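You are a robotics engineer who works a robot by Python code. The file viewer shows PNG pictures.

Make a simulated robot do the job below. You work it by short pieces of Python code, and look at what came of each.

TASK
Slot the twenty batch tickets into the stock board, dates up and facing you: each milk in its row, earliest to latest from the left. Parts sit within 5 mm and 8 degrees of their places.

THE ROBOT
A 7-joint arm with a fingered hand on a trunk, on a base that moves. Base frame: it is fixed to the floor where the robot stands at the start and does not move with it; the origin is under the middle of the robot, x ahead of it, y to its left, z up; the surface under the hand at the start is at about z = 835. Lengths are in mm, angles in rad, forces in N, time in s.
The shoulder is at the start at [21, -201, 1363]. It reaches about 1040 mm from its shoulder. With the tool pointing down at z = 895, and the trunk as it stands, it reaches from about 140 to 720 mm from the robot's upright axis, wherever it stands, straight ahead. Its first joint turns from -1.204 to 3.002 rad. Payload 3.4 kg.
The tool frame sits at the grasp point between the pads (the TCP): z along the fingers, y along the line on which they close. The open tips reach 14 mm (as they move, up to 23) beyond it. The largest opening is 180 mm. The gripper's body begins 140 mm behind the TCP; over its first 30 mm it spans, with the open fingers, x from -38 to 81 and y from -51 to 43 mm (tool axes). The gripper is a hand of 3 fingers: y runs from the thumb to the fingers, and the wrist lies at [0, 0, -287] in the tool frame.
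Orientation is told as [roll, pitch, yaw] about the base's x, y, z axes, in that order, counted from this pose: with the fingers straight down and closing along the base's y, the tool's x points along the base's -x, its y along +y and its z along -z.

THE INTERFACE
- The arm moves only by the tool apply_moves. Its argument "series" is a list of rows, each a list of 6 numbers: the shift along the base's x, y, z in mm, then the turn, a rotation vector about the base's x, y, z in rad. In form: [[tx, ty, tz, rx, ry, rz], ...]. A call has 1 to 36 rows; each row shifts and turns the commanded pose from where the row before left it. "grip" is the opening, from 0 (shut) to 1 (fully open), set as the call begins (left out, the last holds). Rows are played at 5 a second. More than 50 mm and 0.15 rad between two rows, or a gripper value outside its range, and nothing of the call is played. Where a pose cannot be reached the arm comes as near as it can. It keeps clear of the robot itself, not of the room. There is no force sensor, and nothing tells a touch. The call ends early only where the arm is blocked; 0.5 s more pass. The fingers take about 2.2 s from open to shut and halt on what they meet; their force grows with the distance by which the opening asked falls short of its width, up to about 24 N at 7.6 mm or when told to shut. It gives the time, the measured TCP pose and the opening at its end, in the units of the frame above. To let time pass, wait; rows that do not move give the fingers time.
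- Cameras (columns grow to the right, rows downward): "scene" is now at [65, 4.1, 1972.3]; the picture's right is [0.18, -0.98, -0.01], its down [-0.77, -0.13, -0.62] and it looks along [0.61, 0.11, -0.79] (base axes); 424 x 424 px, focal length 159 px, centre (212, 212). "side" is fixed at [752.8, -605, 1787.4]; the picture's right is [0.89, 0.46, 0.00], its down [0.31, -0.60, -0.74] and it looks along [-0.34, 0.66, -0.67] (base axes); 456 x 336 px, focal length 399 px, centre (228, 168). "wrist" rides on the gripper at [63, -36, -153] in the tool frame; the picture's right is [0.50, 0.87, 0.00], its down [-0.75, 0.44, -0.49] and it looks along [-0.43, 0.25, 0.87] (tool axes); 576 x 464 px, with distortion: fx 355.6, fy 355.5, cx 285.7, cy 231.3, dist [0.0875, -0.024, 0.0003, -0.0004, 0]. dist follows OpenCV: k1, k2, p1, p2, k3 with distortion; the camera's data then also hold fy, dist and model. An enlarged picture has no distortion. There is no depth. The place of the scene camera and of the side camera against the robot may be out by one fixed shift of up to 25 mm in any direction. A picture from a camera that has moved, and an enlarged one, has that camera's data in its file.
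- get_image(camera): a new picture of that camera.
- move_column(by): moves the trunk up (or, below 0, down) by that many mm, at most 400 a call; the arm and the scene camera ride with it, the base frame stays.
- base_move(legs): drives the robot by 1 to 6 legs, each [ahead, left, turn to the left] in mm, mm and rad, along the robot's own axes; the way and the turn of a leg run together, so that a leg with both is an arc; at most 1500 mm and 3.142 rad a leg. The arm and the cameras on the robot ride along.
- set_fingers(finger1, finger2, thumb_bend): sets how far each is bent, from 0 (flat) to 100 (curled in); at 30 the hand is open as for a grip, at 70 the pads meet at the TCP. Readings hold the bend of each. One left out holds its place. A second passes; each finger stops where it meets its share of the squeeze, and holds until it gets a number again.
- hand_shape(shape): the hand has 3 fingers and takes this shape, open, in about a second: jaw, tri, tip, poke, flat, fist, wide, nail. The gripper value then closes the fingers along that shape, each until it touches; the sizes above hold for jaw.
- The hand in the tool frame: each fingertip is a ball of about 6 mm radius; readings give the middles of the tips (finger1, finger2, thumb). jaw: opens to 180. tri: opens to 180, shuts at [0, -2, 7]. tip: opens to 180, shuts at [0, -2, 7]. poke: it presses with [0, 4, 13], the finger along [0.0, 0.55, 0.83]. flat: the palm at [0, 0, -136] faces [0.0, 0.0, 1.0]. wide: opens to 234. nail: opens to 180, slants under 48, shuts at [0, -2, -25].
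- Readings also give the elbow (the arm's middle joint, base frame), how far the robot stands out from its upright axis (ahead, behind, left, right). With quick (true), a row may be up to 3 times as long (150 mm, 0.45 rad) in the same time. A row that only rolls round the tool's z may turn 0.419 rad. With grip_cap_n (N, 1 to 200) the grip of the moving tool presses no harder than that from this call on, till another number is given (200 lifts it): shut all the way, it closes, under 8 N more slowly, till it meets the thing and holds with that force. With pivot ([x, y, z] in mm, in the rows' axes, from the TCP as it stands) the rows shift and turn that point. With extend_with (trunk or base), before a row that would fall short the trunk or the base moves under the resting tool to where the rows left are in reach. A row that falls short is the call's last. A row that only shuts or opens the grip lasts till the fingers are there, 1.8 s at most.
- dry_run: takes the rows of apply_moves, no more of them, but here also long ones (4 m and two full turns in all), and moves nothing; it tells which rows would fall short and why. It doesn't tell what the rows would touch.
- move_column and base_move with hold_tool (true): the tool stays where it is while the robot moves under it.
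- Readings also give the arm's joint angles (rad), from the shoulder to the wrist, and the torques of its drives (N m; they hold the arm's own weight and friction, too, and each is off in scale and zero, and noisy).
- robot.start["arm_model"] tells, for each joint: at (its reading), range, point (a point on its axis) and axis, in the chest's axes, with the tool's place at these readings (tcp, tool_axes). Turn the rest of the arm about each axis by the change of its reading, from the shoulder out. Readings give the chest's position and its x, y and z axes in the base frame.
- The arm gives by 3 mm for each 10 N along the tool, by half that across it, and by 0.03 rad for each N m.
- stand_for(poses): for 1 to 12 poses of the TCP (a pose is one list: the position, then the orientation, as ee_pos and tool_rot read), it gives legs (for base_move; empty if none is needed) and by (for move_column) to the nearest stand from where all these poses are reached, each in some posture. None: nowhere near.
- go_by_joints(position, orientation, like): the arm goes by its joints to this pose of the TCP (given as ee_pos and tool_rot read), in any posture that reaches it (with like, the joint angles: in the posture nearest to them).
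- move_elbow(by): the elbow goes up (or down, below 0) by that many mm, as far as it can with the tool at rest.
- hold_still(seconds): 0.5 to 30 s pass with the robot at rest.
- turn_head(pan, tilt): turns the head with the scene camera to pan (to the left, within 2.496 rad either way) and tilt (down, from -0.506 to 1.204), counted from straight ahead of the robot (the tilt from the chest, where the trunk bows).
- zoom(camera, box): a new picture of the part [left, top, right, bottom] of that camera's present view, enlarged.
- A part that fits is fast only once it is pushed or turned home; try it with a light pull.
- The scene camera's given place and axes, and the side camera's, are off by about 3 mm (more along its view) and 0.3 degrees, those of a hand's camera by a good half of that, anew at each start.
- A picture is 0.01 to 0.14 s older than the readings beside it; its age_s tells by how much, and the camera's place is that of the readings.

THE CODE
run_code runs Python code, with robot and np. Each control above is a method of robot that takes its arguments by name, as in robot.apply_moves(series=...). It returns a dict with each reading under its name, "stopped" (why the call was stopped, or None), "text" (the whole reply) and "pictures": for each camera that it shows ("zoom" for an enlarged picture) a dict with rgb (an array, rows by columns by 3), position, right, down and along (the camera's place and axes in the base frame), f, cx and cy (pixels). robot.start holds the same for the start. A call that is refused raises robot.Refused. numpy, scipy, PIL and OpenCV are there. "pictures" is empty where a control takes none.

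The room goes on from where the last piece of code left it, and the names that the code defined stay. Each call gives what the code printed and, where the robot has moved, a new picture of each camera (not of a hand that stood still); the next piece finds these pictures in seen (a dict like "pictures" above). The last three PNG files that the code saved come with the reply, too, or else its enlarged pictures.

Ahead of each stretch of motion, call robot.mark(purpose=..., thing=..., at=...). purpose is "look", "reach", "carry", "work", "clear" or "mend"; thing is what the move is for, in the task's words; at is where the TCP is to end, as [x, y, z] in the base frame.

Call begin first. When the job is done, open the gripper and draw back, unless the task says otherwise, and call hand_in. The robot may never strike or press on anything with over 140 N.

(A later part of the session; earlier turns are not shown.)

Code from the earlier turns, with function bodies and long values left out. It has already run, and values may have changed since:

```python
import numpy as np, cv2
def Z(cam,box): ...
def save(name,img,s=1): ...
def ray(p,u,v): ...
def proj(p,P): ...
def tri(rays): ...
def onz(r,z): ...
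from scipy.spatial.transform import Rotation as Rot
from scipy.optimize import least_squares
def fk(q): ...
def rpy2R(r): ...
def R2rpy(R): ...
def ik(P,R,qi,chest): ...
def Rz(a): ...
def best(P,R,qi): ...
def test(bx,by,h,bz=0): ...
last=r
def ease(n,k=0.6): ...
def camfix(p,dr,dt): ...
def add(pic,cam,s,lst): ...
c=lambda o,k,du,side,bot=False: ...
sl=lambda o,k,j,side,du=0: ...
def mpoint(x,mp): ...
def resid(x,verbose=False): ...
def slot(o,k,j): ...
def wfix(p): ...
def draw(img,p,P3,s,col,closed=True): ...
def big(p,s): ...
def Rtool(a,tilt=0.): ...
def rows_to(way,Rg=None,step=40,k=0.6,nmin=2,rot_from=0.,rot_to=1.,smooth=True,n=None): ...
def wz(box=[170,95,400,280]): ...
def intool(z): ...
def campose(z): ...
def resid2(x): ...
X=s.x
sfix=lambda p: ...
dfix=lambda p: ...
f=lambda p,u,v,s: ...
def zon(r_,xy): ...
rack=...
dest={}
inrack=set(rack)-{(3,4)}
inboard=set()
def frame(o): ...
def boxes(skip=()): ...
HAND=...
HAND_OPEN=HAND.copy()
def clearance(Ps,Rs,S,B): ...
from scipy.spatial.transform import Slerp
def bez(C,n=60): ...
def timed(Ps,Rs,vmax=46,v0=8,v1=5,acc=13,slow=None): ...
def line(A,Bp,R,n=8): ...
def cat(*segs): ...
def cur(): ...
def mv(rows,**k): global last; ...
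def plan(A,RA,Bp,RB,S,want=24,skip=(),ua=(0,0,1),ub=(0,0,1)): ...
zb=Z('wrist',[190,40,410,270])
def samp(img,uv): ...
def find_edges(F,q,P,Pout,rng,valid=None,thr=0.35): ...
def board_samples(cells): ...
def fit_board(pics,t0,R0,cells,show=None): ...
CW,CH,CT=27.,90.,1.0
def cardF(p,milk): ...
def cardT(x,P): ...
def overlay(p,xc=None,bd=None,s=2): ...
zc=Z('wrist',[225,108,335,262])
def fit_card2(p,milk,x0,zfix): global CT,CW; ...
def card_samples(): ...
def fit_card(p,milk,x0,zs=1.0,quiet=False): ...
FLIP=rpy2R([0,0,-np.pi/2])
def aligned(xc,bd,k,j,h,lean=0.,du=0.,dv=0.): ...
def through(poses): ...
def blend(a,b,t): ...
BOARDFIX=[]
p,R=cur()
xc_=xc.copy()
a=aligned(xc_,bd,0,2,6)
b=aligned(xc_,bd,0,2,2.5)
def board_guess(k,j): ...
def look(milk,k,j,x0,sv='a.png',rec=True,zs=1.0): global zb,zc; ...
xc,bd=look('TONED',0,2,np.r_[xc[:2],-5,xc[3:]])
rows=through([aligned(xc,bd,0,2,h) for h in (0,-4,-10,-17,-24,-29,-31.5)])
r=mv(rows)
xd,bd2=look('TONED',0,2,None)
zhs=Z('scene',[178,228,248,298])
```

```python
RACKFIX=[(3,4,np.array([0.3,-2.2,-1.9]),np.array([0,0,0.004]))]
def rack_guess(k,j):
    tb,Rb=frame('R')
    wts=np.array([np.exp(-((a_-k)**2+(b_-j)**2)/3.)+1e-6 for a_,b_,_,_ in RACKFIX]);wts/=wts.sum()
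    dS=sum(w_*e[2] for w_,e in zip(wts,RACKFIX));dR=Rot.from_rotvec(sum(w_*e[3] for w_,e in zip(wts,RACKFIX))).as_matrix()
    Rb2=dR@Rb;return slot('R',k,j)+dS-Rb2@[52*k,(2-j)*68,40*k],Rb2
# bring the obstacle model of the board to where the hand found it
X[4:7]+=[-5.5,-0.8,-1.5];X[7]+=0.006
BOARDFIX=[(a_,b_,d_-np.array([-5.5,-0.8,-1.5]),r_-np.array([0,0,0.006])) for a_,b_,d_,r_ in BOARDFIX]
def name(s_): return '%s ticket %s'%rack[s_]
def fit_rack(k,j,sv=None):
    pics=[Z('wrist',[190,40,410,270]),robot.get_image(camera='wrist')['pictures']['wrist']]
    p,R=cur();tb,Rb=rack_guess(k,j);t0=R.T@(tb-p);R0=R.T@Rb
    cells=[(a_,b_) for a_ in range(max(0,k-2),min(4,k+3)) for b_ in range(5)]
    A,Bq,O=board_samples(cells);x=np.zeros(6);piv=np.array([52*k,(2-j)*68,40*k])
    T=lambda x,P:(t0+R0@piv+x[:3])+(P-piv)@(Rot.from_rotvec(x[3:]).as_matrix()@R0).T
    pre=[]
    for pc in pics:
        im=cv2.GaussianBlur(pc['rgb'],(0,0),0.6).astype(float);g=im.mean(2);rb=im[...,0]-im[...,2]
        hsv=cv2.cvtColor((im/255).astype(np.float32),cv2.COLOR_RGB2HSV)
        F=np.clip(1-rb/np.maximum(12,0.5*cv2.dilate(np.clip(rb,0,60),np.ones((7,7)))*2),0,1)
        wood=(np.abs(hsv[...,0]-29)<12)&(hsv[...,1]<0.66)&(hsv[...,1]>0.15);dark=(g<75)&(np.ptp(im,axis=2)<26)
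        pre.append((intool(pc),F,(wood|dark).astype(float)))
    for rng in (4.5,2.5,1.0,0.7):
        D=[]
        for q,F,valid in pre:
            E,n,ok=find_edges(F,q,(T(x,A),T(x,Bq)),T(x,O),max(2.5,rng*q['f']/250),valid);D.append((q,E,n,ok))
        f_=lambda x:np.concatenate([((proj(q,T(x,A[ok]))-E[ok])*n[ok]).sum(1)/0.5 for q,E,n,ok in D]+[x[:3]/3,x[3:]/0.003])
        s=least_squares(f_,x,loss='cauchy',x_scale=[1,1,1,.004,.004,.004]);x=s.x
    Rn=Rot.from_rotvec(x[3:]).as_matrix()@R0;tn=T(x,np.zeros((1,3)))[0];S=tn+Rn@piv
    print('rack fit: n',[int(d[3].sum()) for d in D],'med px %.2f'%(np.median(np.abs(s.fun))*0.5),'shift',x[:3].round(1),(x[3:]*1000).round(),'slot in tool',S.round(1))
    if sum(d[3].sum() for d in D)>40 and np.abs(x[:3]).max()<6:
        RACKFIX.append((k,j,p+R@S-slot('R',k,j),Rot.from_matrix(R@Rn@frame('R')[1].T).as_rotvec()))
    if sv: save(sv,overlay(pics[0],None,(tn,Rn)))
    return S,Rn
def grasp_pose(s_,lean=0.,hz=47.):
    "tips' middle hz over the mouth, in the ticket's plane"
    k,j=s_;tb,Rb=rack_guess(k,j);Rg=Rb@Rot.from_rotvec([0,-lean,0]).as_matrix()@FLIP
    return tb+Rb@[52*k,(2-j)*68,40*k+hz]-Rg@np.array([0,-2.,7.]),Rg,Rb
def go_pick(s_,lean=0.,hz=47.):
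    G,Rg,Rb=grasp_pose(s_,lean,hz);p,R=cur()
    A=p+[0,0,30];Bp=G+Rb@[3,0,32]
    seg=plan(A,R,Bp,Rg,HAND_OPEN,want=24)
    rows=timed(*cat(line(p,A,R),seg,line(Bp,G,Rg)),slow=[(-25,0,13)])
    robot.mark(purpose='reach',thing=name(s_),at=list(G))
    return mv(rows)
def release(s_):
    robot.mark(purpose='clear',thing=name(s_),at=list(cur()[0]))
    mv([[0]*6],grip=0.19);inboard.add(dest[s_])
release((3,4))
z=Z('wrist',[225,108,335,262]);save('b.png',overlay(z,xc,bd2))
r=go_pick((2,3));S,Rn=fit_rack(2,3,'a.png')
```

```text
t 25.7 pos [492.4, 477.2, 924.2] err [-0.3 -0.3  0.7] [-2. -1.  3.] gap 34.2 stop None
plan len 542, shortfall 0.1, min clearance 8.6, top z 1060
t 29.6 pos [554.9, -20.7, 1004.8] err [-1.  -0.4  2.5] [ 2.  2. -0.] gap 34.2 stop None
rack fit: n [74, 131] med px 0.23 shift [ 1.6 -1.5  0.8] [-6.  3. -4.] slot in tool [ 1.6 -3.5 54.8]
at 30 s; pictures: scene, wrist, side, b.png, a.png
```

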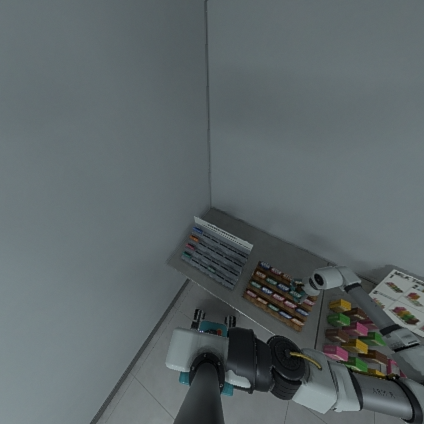

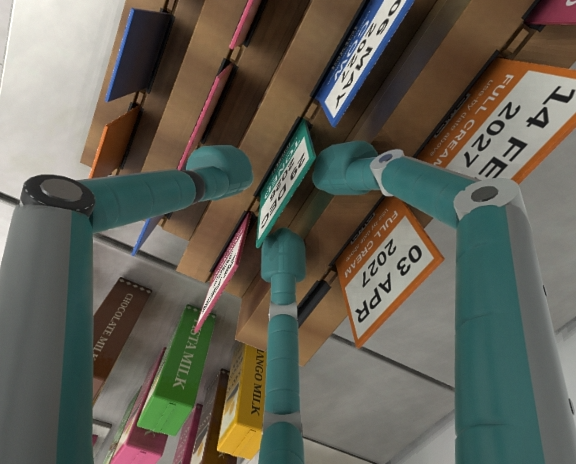

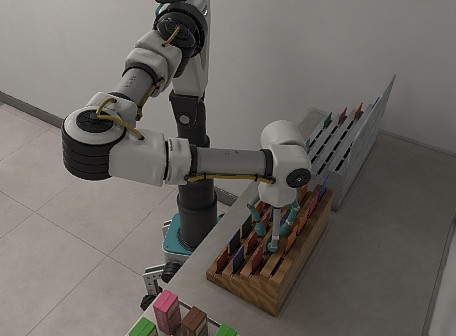

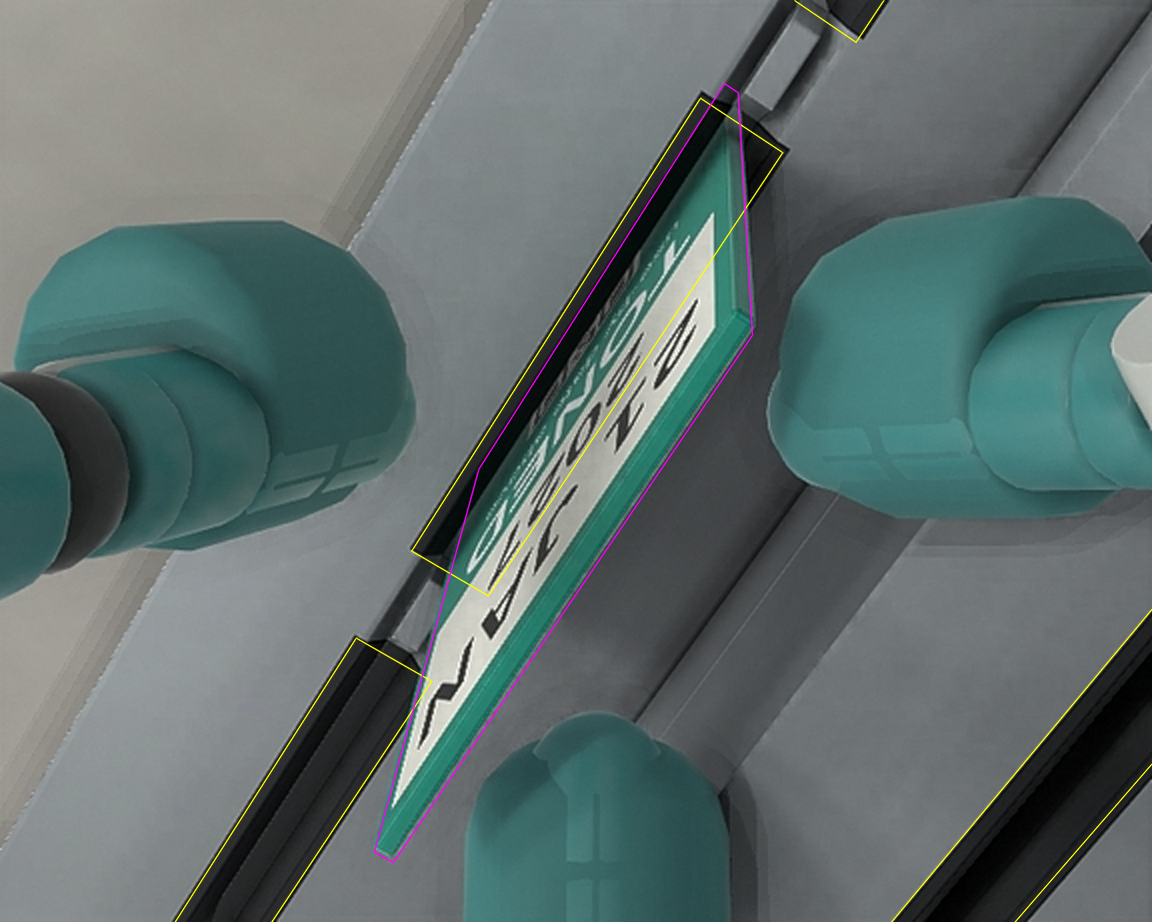

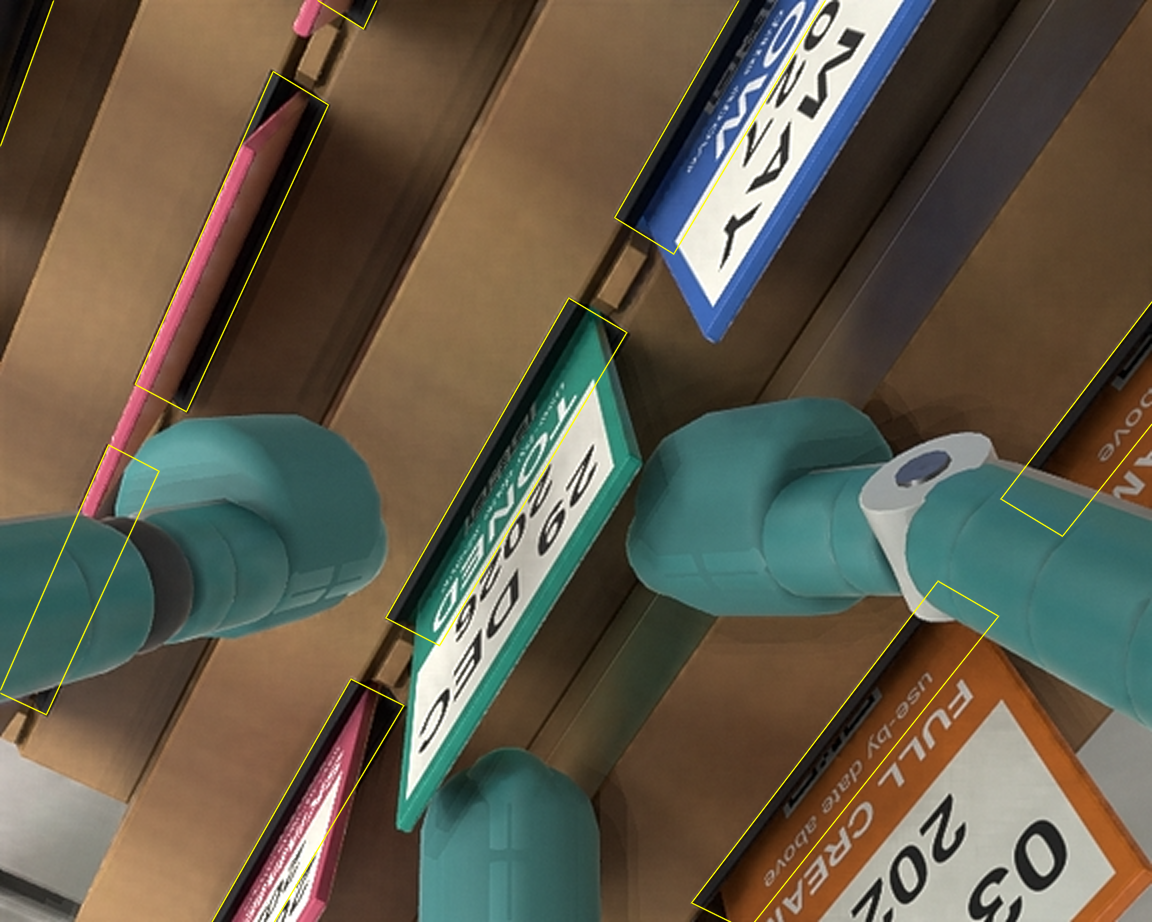

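```python
def pinch(s_,cap=6):
    robot.mark(purpose='reach',thing=name(s_),at=list(cur()[0]))
    mv([[0]*6],grip=0,grip_cap_n=cap);print('tips',last['fingertips'])
def carry(s_,S,Rn,hover=11,lean=0.,xexp=None):
    "S,Rn: source slot and rack axes in the tool frame"
    k,j=dest[s_];p,R=cur();up=(R@Rn)[:,2];inrack.discard(s_)
    if xexp is None:
        Rc=Rn@FLIP;xexp=np.r_[S[0],-2.0,S[2]-59.5,Rot.from_matrix(Rc).as_rotvec()]
    tb,Rb=board_guess(k,j)
    H,RH=aligned(xexp,(R.T@(tb-p),R.T@Rb),k,j,hover,lean)
    cardS=np.c_[cardT(xexp,np.array([[x,0,z] for x in (-27,-13,0,13,27) for z in (90,66,36)],float)),np.ones(15)]
    A=p+up*44;Bp=H+[0,0,12]
    seg=plan(A,R,Bp,RH,np.r_[HAND,cardS])
    rows=timed(*cat(line(p,A,R),seg,line(Bp,H,RH)),v0=4,slow=[(0,30,13)])
    robot.mark(purpose='carry',thing=name(s_),at=list(H-[0,0,hover+30]))
    mv(rows);print('tips',last['fingertips']);return xexp
s_=(2,3);pinch(s_);z=Z('wrist',[225,108,335,262]);save('b.png',z['rgb'],2)
xe=carry(s_,S,Rn);print(xe);xc,bd=look('TONED',*dest[s_],xe)
```

```text
t 31.3 pos [554.6, -20.8, 1004.6] err [-1.3 -0.5  2.3] [ 2.  2. -0.] gap 0.5 stop None
tips [[5.3, 3.1, 6.8], [-3.7, 2.8, 7.4], [0.6, -7.0, 7.2]]
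plan len 689, shortfall 0.5, min clearance 8.8, top z 1084
t 36.2 pos [503.4, 608.5, 967.0] err [-0.  -0.8  1.4] [ 1. -1. -1.] gap 0.5 stop None
tips [[5.3, 3.1, 6.8], [-4.7, 3.2, 7.1], [0.6, -7.0, 7.2]]
[ 1.56 -2.   -4.68 -0.01  0.   -0.  ]
board fit: n [52, 223] med px 0.16 shift [ 0.3 -1.6  0.4] [ 2. -1. -2.]
card fit: n [14, 16, 20, 12] med px 0.19 [ 1.9 -2.7 -4.4] [2. 3. 7.] corner px [0.6 2.8 0.6 1.7] bottom [ 2.1 -2.9 85.6]
lower edge from slot (depth,left,up) [ 0.6  0.2 11.2] turn deg [ 0.1  0.3 -0.7]
at 36 s; pictures: scene, wrist, side, b.png, a.png
```

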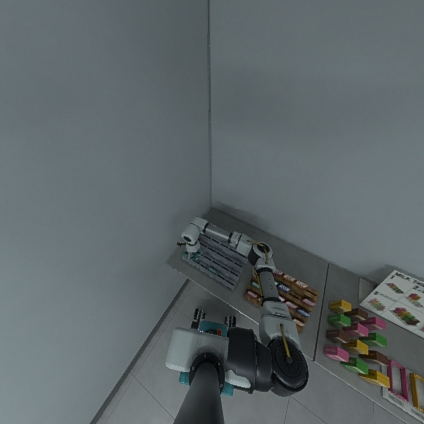

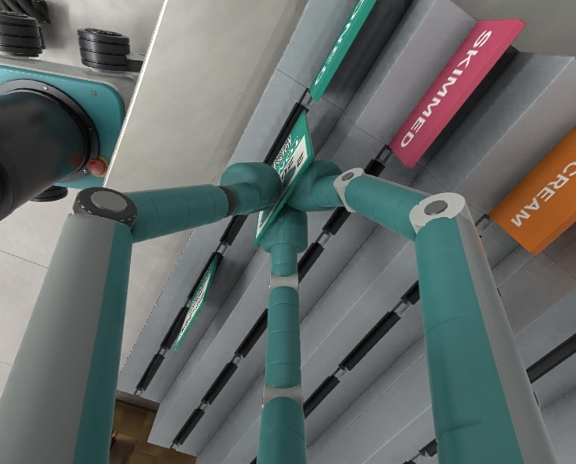

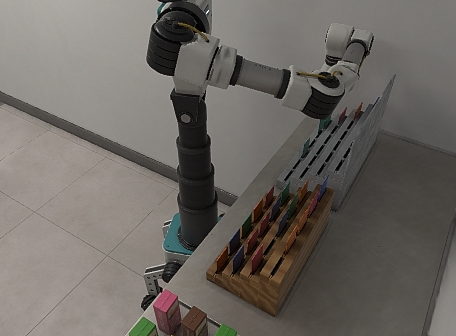

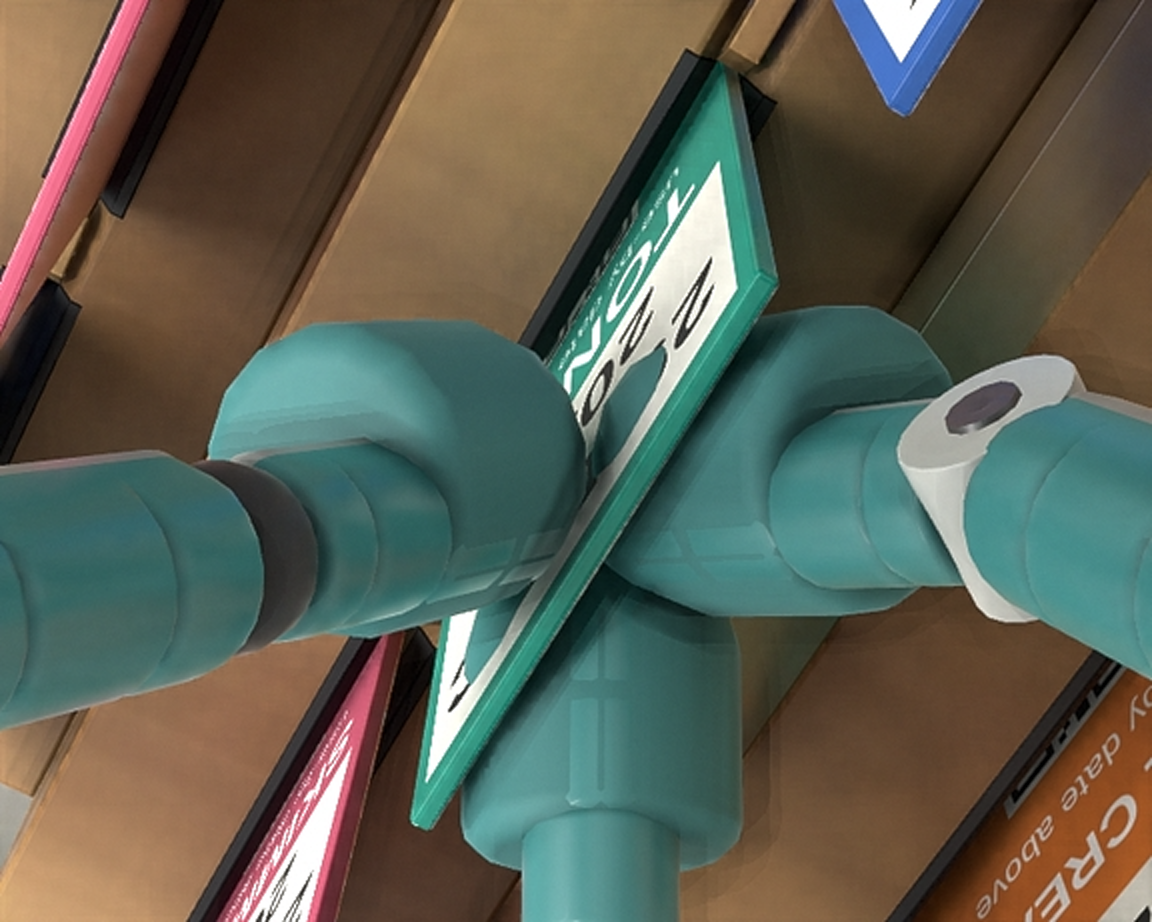

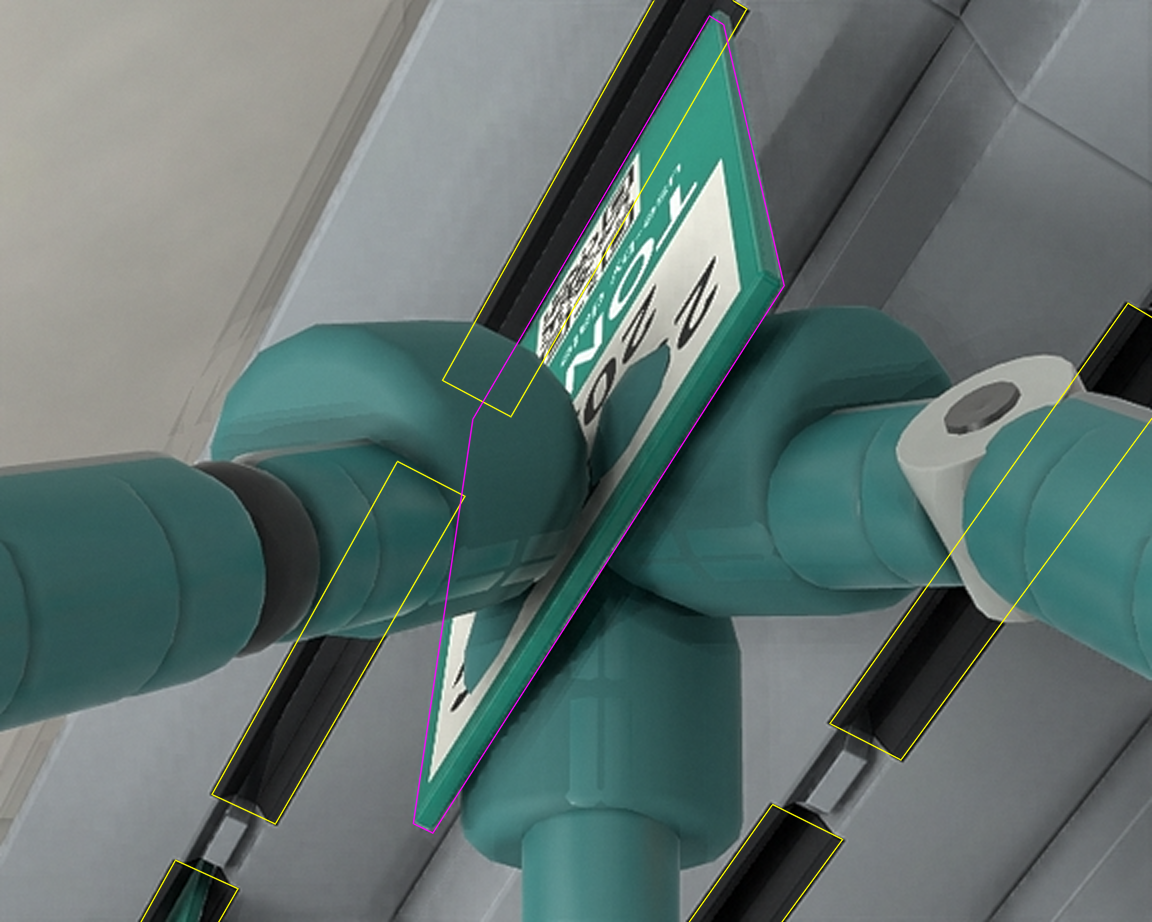

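```python
CBOX=[225,96,335,264]
def look(milk,k,j,x0,sv='a.png',rec=True,zs=1.0):
    global zb,zc
    zb=Z('wrist',[190,40,410,270]);zc=Z('wrist',CBOX);w=robot.get_image(camera='wrist')['pictures']['wrist']
    p,R=cur();tb,Rb=board_guess(k,j)
    cells=[(a_,b_) for a_ in range(max(0,k-1),min(4,k+3)) for b_ in range(5) if (a_,b_) not in inboard]
    if len(cells)<6: cells=[(a_,b_) for a_ in range(max(0,k-2),min(4,k+3)) for b_ in range(5)]
    bd=fit_board([zb,w],R.T@(tb-p),R.T@Rb,cells)
    xc=fit_card(zc,milk,x0,zs) if x0 is not None else None
    S=bd[0]+bd[1]@[52*k,(2-j)*68,40*k]
    if xc is not None:
        e=bd[1].T@(cardT(xc,np.array([[0,0,CH]]))[0]-S);er=Rot.from_matrix(bd[1].T@Rot.from_rotvec(xc[3:]).as_matrix()@FLIP.T).as_rotvec()
        print('lower edge from slot (depth,left,up)',e.round(1),'turn deg',np.degrees(er).round(1))
    if rec: BOARDFIX.append((k,j,p+R@S-slot('B',k,j),Rot.from_matrix(R@bd[1]@frame('B')[1].T).as_rotvec()))
    if sv: save(sv,overlay(zc,xc,bd))
    return xc,bd
def top_shift(p,milk,xc):
    "how far the ticket's upper outline lies from where it was, mm"
    q=intool(p);A,Bq,O=card_samples();m=np.r_[22:62]
    E,n,ok=find_edges(cardF(p,milk),q,(cardT(xc,A[m]),cardT(xc,Bq[m])),cardT(xc,O[m]),3*q['f']/170)
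    d=((E-proj(q,cardT(xc,A[m])))*n).sum(1)*170/q['f']
    return ok.mean(),(np.percentile(np.abs(d[ok]),80) if ok.any() else 99)
def insert(s_,xc,bd,sv='b.png'):
    k,j=dest[s_];h0=(bd[1].T@(cardT(xc,np.array([[0,0,CH]]))[0]-bd[0]))[2]-40*k
    a=aligned(xc,bd,k,j,h0*0.45)
    P=[blend(cur(),a,0.55)]+[aligned(xc,bd,k,j,h) for h in (h0*0.4,0,-5,-12,-20,-27,-31)]
    robot.mark(purpose='carry',thing=name(s_),at=list(P[-1][0]))
    mv(through(P))
    _,bd2=look(rack[s_][0],k,j,None,sv=None,rec=False)
    e=bd2[1].T@(cardT(xc,np.array([[0,0,CH]]))[0]-bd2[0])-[52*k,(2-j)*68,40*k];ts=top_shift(zc,rack[s_][0],xc)
    print('inserted: edge',e.round(1),'outline',np.round(ts,2))
    if sv: save(sv,overlay(zc,xc,bd2))
    assert e[2]<-26 and ts[0]>0.7 and ts[1]<2.0
    return bd2
insert(s_,xc,bd);release(s_)
s_=(0,2);go_pick(s_);S,Rn=fit_rack(*s_,'a.png')
```

```text
t 38.3 pos [501.6, 609.3, 925.5] err [-0.7 -0.2  2.1] [-3. -1. -5.] gap 0.5 stop None
board fit: n [38, 205] med px 0.21 shift [0.7 1.4 1.6] [ 0.  5. -5.]
inserted: edge [ -1.6  -0.7 -30.2] outline [1.   0.37]
t 39.7 pos [501.6, 609.2, 925.1] err [-0.7 -0.3  1.7] [-3.  0. -5.] gap 34.4 stop None
plan len 581, shortfall 0.2, min clearance 9.9, top z 988
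t 43.8 pos [457.4, 58.3, 922.9] err [ 0.3 -0.2  1.3] [ 1. -1. -3.] gap 34.4 stop None
rack fit: n [45, 129] med px 0.13 shift [-0.8 -1.7 -1. ] [ 8. -1. -5.] slot in tool [-0.8 -3.7 53. ]
at 44 s; pictures: scene, wrist, side, b.png, a.png
```

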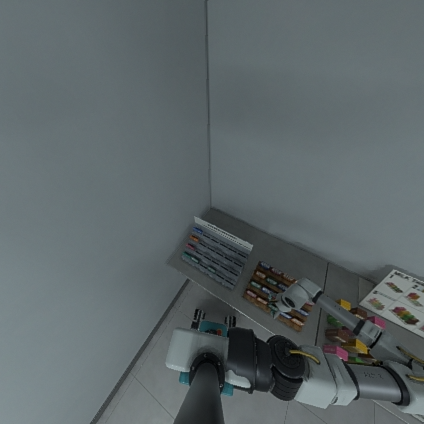

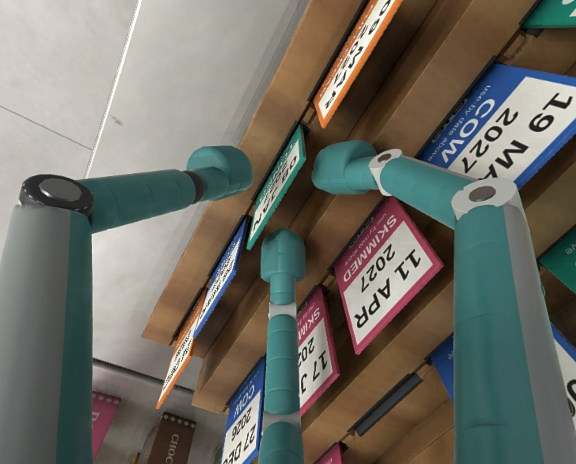

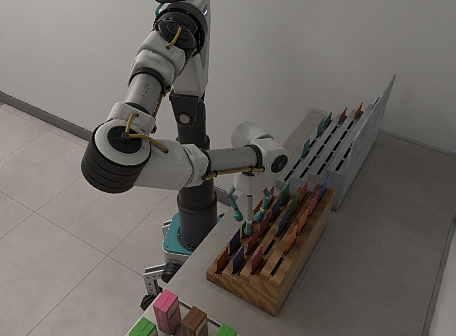

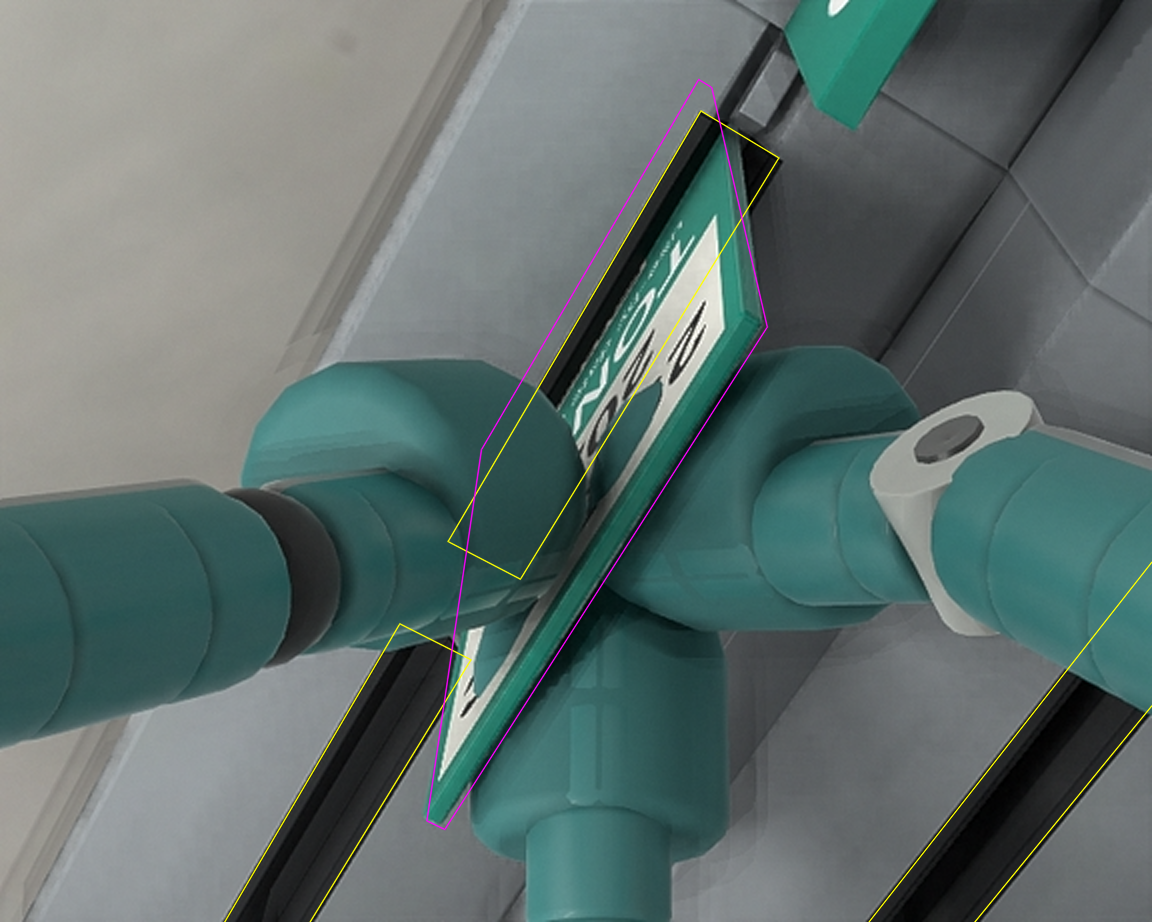

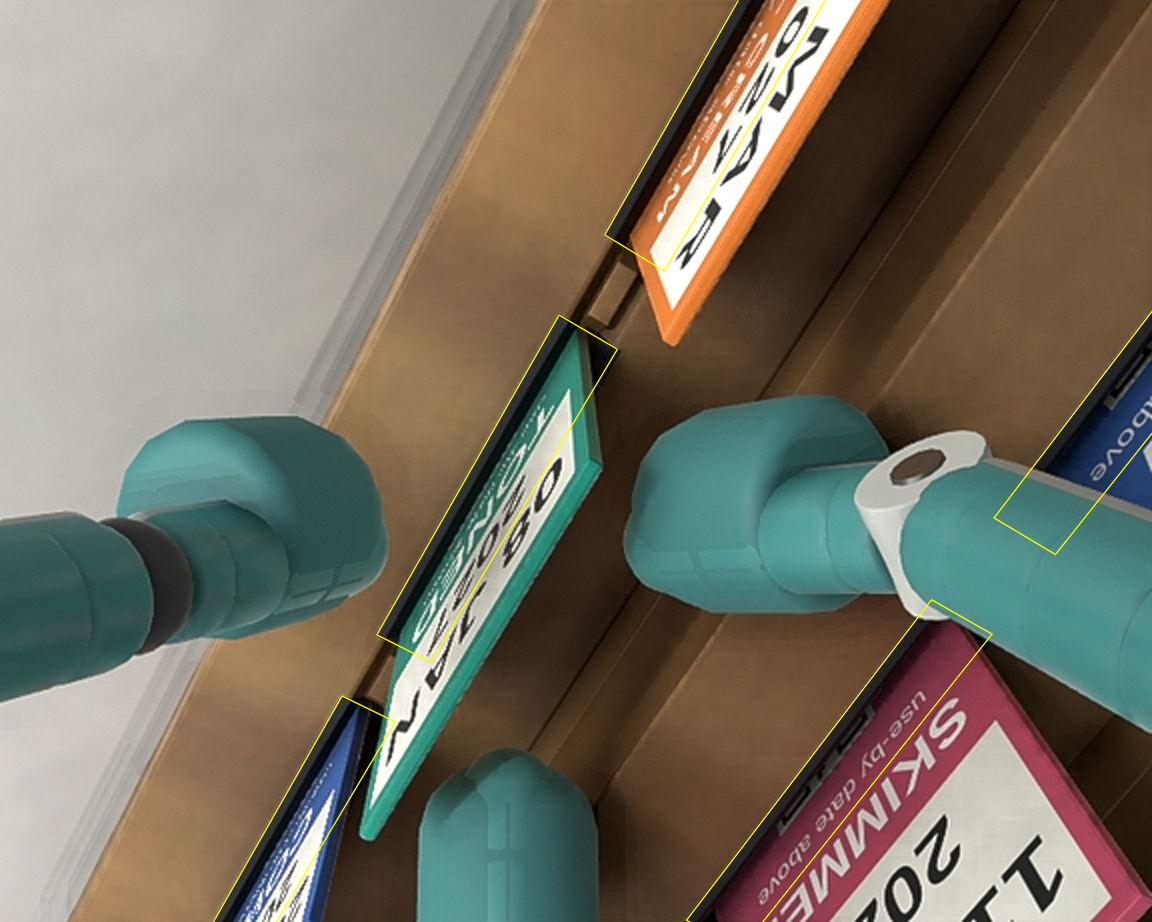

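```python
import os
def cycle(s_,nxt,nlean=0.,nhz=47.):
    global S,Rn,xc,bd,xe
    pinch(s_);xe=carry(s_,S,Rn);k,j=dest[s_]
    xc,bd=look(rack[s_][0],k,j,xe,sv=None);im1=overlay(zc,xc,bd,1)
    save('a.png',overlay(zc,xc,bd))
    e=bd[1].T@(cardT(xc,np.array([[0,0,CH]]))[0]-bd[0])-[52*k,(2-j)*68,40*k]
    assert abs(e[0])<8 and abs(e[1])<5 and 6<e[2]<16 and np.abs(xc[3:]).max()<0.12 and top_shift(zc,rack[s_][0],xc)[1]<0.8
    bd2=insert(s_,xc,bd,sv='a.png');im2=overlay(zc,xc,bd2,1)
    release(s_);ims=[im1,im2]
    if nxt is not None:
        go_pick(nxt,nlean,nhz);S,Rn=fit_rack(*nxt);z=Z('wrist',CBOX);ims.append(np.ascontiguousarray(z['rgb'][::-1,::-1]))
    save('a.png',np.hstack([i[:,90:490] for i in ims]))
cycle((0,2),(1,0))
```

```text
t 45.6 pos [457.5, 58.1, 922.9] err [ 0.4 -0.4  1.3] [ 4. -3. -6.] gap 2.3 stop None
tips [[6.1, 3.4, 7.2], [-3.8, 0.4, 6.5], [-0.2, -7.6, 6.9]]
plan len 534, shortfall 0.5, min clearance 9.9, top z 992
t 49.8 pos [496.3, 542.3, 963.9] err [-0.8 -1.7  0.2] [-1.  2. -1.] gap 2.3 stop None
tips [[6.1, 3.4, 7.2], [-3.8, 0.4, 6.5], [-0.2, -7.6, 6.9]]
board fit: n [62, 232] med px 0.21 shift [ 1.2  0.  -0.1] [-2.  3. -2.]
card fit: n [14, 4, 6, 8] med px 0.95 [-10.6  -5.5  -6.5] [  5. 160.  42.] corner px [ 3.5  1.7 -0.8 15.9] bottom [ 1.6 -5.6 82.5]
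lower edge from slot (depth,left,up) [-2.9  1.3 11.7] turn deg [ 9.1 -0.1 -2.8]
Traceback (most recent call last):
  File "code39", line 15, in <module>
    cycle((0,2),(1,0))
    ~~~~~^^^^^^^^^^^^^
  File "code39", line 9, in cycle
    assert abs(e[0])<8 and abs(e[1])<5 and 6<e[2]<16 and np.abs(xc[3:]).max()<0.12 and top_shift(zc,rack[s_][0],xc)[1]<0.8
           ^^^^^^^^^^^^^^^^^^^^^^^^^^^^^^^^^^^^^^^^^^^^^^^^^^^^^^^^^^^^^^^^^^^^^^^^^^^^^^^^^^^^^^^^^^^^^^^^^^^^^^^^^^^^^^^
AssertionError
at 50 s; pictures: scene, wrist, side, a.png
```

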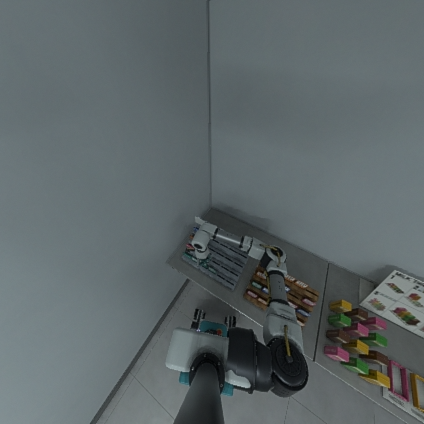

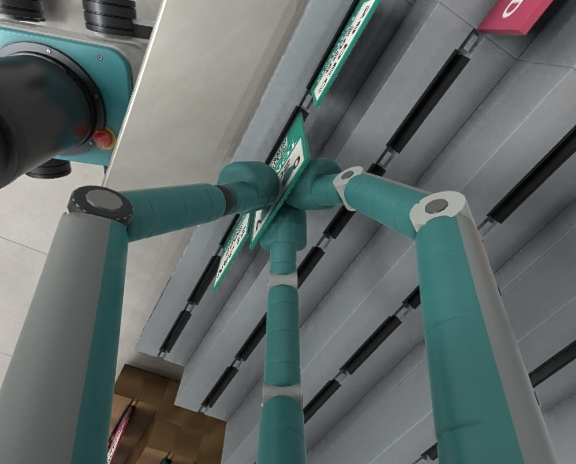

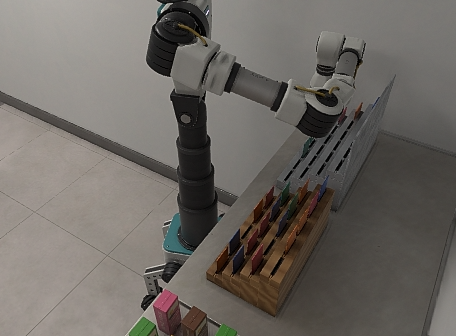

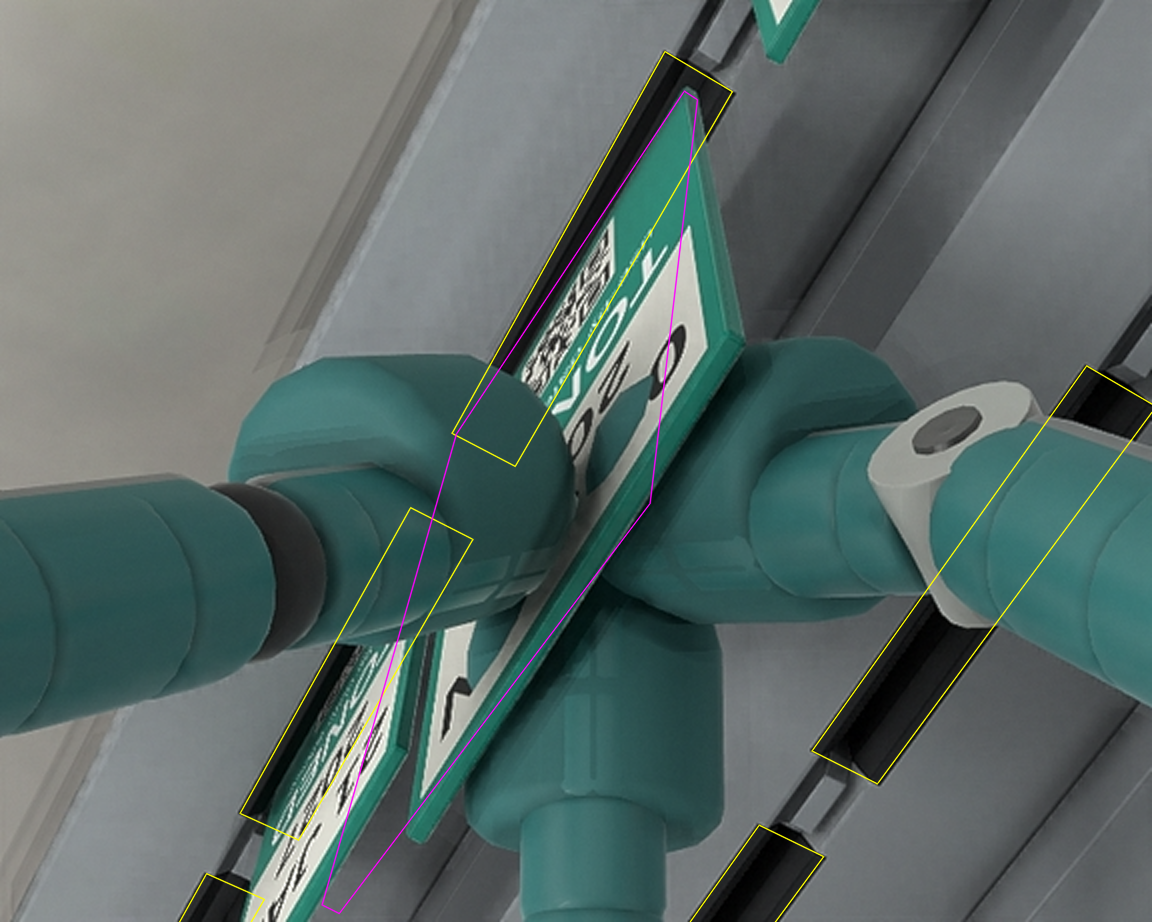

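```python
def fit_card(p,milk,x0,zs=1.0,quiet=False,tilts=np.arange(-0.1,0.101,0.0125)):
    q=intool(p);F=cardF(p,milk);Fb=cv2.GaussianBlur(F,(0,0),1.2);A,Bq,O=card_samples();x0=np.array(x0,float)
    a=proj(q,cardT(x0,A));b=proj(q,cardT(x0,Bq));o=proj(q,cardT(x0,O));tv=b-a;tv/=np.linalg.norm(tv,axis=1)[:,None]
    n=np.stack([-tv[:,1],tv[:,0]],1);n*=np.sign(((o-a)*n).sum(1))[:,None]
    D=np.array([[dx,dy,0] for dx in np.arange(-4,4.1,0.8) for dy in np.arange(-3.5,3.6,0.5)]);best=(-1,None);w=q['f']/400
    for t in tilts:
        for ya in np.arange(-0.08,0.081,0.02):
            x=x0+[0,0,0,t,0,ya];P=cardT(x,A)[None]+D[:,None,:];U=proj(q,P.reshape(-1,3)).reshape(len(D),-1,2)
            sc=(samp(Fb,U-w*n)-samp(Fb,U+w*n)).mean(1);i=sc.argmax()
            if sc[i]>best[0]: best=(sc[i],x+np.r_[D[i],0,0,0])
    x=best[1]
    for rng in (1.5,0.9,0.6):
        E,n,ok=find_edges(F,q,(cardT(x,A),cardT(x,Bq)),cardT(x,O),max(2.5,rng*q['f']/200))
        f_=lambda x:np.r_[((proj(q,cardT(x,A[ok]))-E[ok])*n[ok]).sum(1)/0.8,(x[:2]-x0[:2])/4,(x[2]-x0[2])/zs*3,(x[3:]-x0[3:])/[0.2,0.02,0.1]]
        s=least_squares(f_,x,loss='soft_l1',x_scale=[1,1,1,.02,.02,.02]);x=s.x
    if not quiet: print('card fit: score %.2f n'%best[0],[int(ok[a:b].sum()) for a,b in ((0,14),(14,30),(30,50),(50,62))],'med px %.2f'%(np.median(np.abs(s.fun))*0.8),x[:3].round(1),(x[3:]*1000).round())
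    return x
s_=(0,2);xc,bd=look('TONED',*dest[s_],xe,rec=False);print(top_shift(zc,'TONED',xc))
```

```text
board fit: n [62, 232] med px 0.21 shift [ 0.9  0.  -0.1] [-1.  2. -1.]
card fit: score 0.77 n [14, 16, 20, 12] med px 0.21 [ 0.3 -3.9 -6.4] [  7. -10.  11.]
lower edge from slot (depth,left,up) [-1.8 -0.8 10.6] turn deg [-0.7  0.  -1. ]
(np.float64(1.0), np.float64(0.08817643913688522))
at 50 s; pictures: a.png
```

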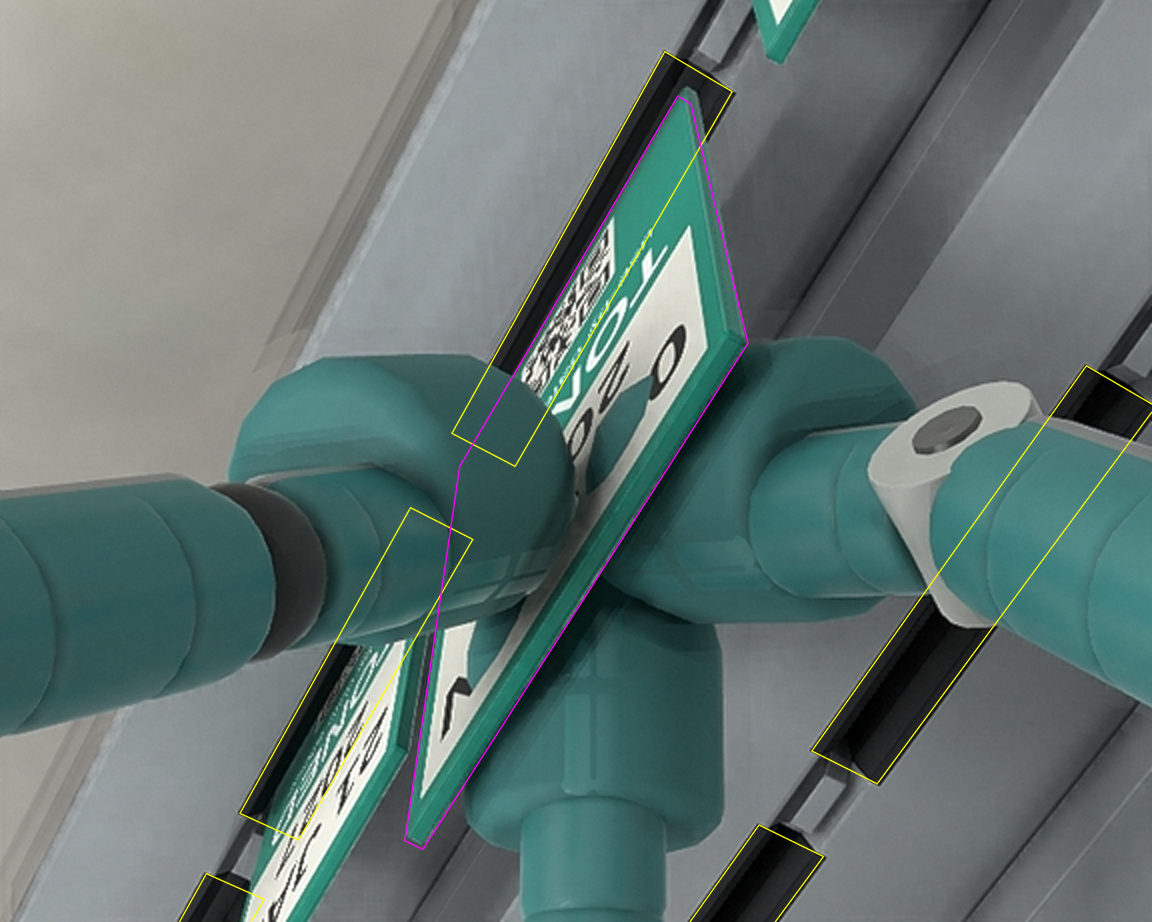

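```python
def finish(s_,nxt,nlean=0.,nhz=47.):
    global S,Rn
    im1=overlay(zc,xc,bd,1)
    bd2=insert(s_,xc+[0.3,0.2,0,0,0,0],bd,sv='a.png');im2=overlay(zc,xc,bd2,1)
    release(s_);ims=[im1,im2]
    if nxt is not None:
        go_pick(nxt,nlean,nhz);S,Rn=fit_rack(*nxt);z=Z('wrist',CBOX);ims.append(np.ascontiguousarray(z['rgb'][::-1,::-1]))
    save('a.png',np.hstack([i[:,90:490] for i in ims]))
def cycle(s_,nxt,nlean=0.,nhz=47.):
    global xc,bd,xe
    assert abs(S[0])<5 and -7<S[1]<2.5 and 50<S[2]<58
    pinch(s_);xe=carry(s_,S,Rn);k,j=dest[s_]
    xc,bd=look(rack[s_][0],k,j,xe,sv='a.png')
    e=bd[1].T@(cardT(xc,np.array([[0,0,CH]]))[0]-bd[0])-[52*k,(2-j)*68,40*k];ts=top_shift(zc,rack[s_][0],xc)
    assert abs(e[0])<8 and abs(e[1])<5 and 6<e[2]<16 and np.abs(xc[3:]).max()<0.1 and ts[1]<0.6 and ts[0]>0.8
    finish(s_,nxt,nlean,nhz)
finish((0,2),(1,0))
```

```text
t 51.8 pos [496.4, 542.5, 921.7] err [-2.2 -1.2 -0.3] [ 4. -1.  0.] gap 2.3 stop None
board fit: n [31, 209] med px 0.22 shift [ 0.4 -0.4 -0.3] [ 1. -1.  0.]
inserted: edge [  0.5   0.7 -31.1] outline [1.   0.47]
t 53.1 pos [496.4, 542.3, 921.6] err [-2.2 -1.4 -0.4] [ 4. -1.  0.] gap 35.1 stop None
plan len 385, shortfall -0.3, min clearance 10.6, top z 1012
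t 56.4 pos [519.0, 191.3, 963.6] err [-1.3  2.7  1.2] [2. 2. 1.] gap 35.1 stop None
rack fit: n [61, 194] med px 0.21 shift [-2.2 -0.2 -1. ] [0. 1. 3.] slot in tool [-2.2 -2.2 53. ]
at 56 s; pictures: scene, wrist, side, a.png
```

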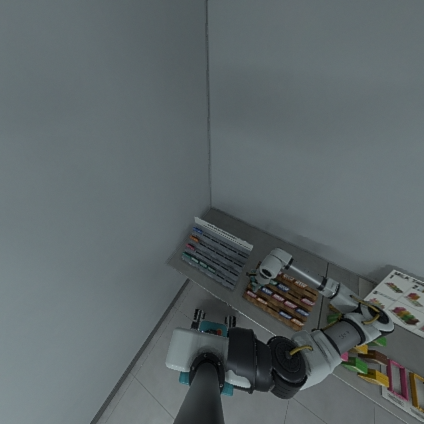

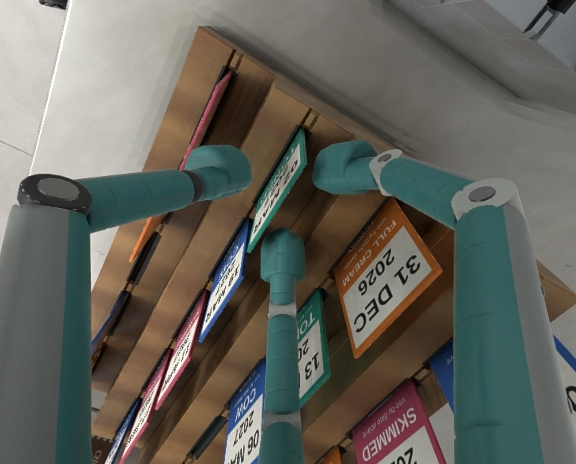

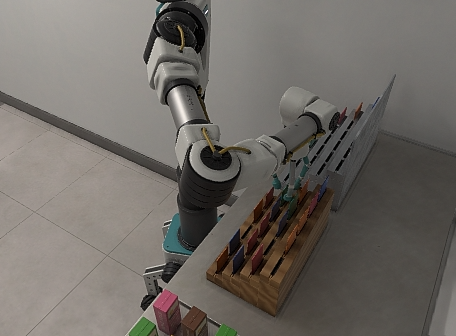

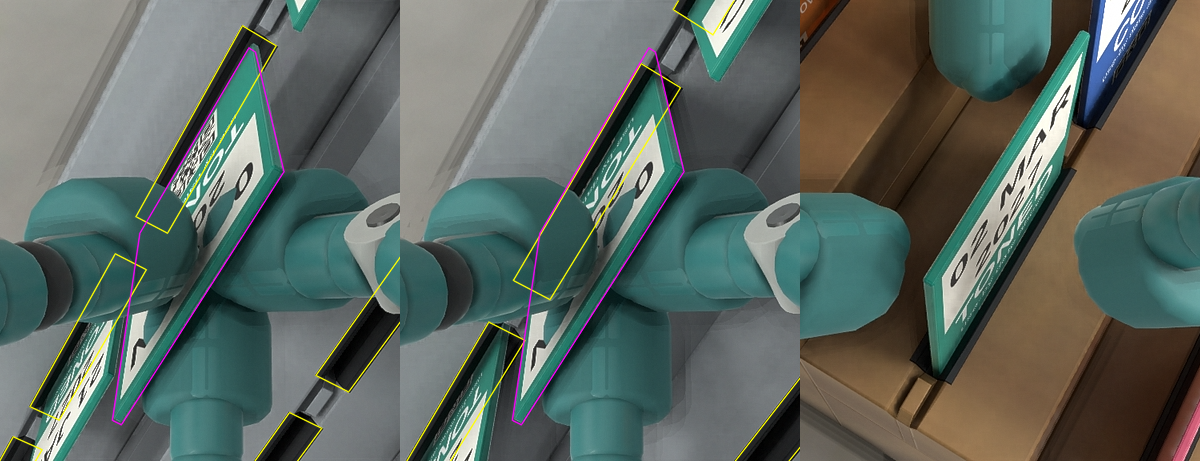

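```python
cycle((1,0),(2,1))
print(last['elbow'],last['joint angles'])
```

```text
t 58.3 pos [519.6, 189.0, 962.0] err [-0.7  0.4 -0.4] [ 2. -1. -1.] gap 1.0 stop None
tips [[6.0, 2.2, 7.3], [-3.3, 1.8, 8.5], [-0.1, -7.1, 7.6]]
plan len 263, shortfall 0.1, min clearance 9.4, top z 1030
t 61.2 pos [482.5, 410.5, 965.0] err [-3.1  0.6  1.2] [-2.  2. -1.] gap 1.0 stop None
tips [[6.0, 2.2, 7.3], [-2.9, 1.9, 7.0], [-0.1, -7.1, 7.6]]
board fit: n [72, 145] med px 0.30 shift [-0.4  2.6  1.1] [ 1.  1. -0.]
card fit: score 0.71 n [14, 16, 20, 12] med px 0.27 [-0.5 -3.8 -6.2] [-12. -24.   2.]
lower edge from slot (depth,left,up) [-3.5  0.2 11.8] turn deg [-1.5 -0.7  0. ]
t 63.4 pos [489.6, 407.9, 922.0] err [-0.1  0.7  1. ] [-5.  2. -1.] gap 0.8 stop None
board fit: n [49, 137] med px 0.32 shift [-0.4 -0.5 -0.5] [-3.  6. -1.]
inserted: edge [  2.1  -0.3 -31.8] outline [1.   0.42]
t 64.8 pos [488.4, 406.5, 920.6] err [-1.3 -0.7 -0.4] [-5.  2. -1.] gap 33.2 stop None
plan len 354, shortfall -0.0, min clearance 10.7, top z 1060
t 67.9 pos [565.5, 115.4, 1006.2] err [-0.4  0.3  3.5] [ 3. -1. -7.] gap 33.3 stop None
rack fit: n [74, 234] med px 0.24 shift [ 0.1 -1.7  0.6] [-1.  0. -6.] slot in tool [ 0.1 -3.7 54.6]
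[412.8, -203.6, 1330.3] [1.243, 1.347, -1.388, 2.105, -1.709, 1.485, -2.009]
at 68 s; pictures: scene, wrist, side, a.png
```

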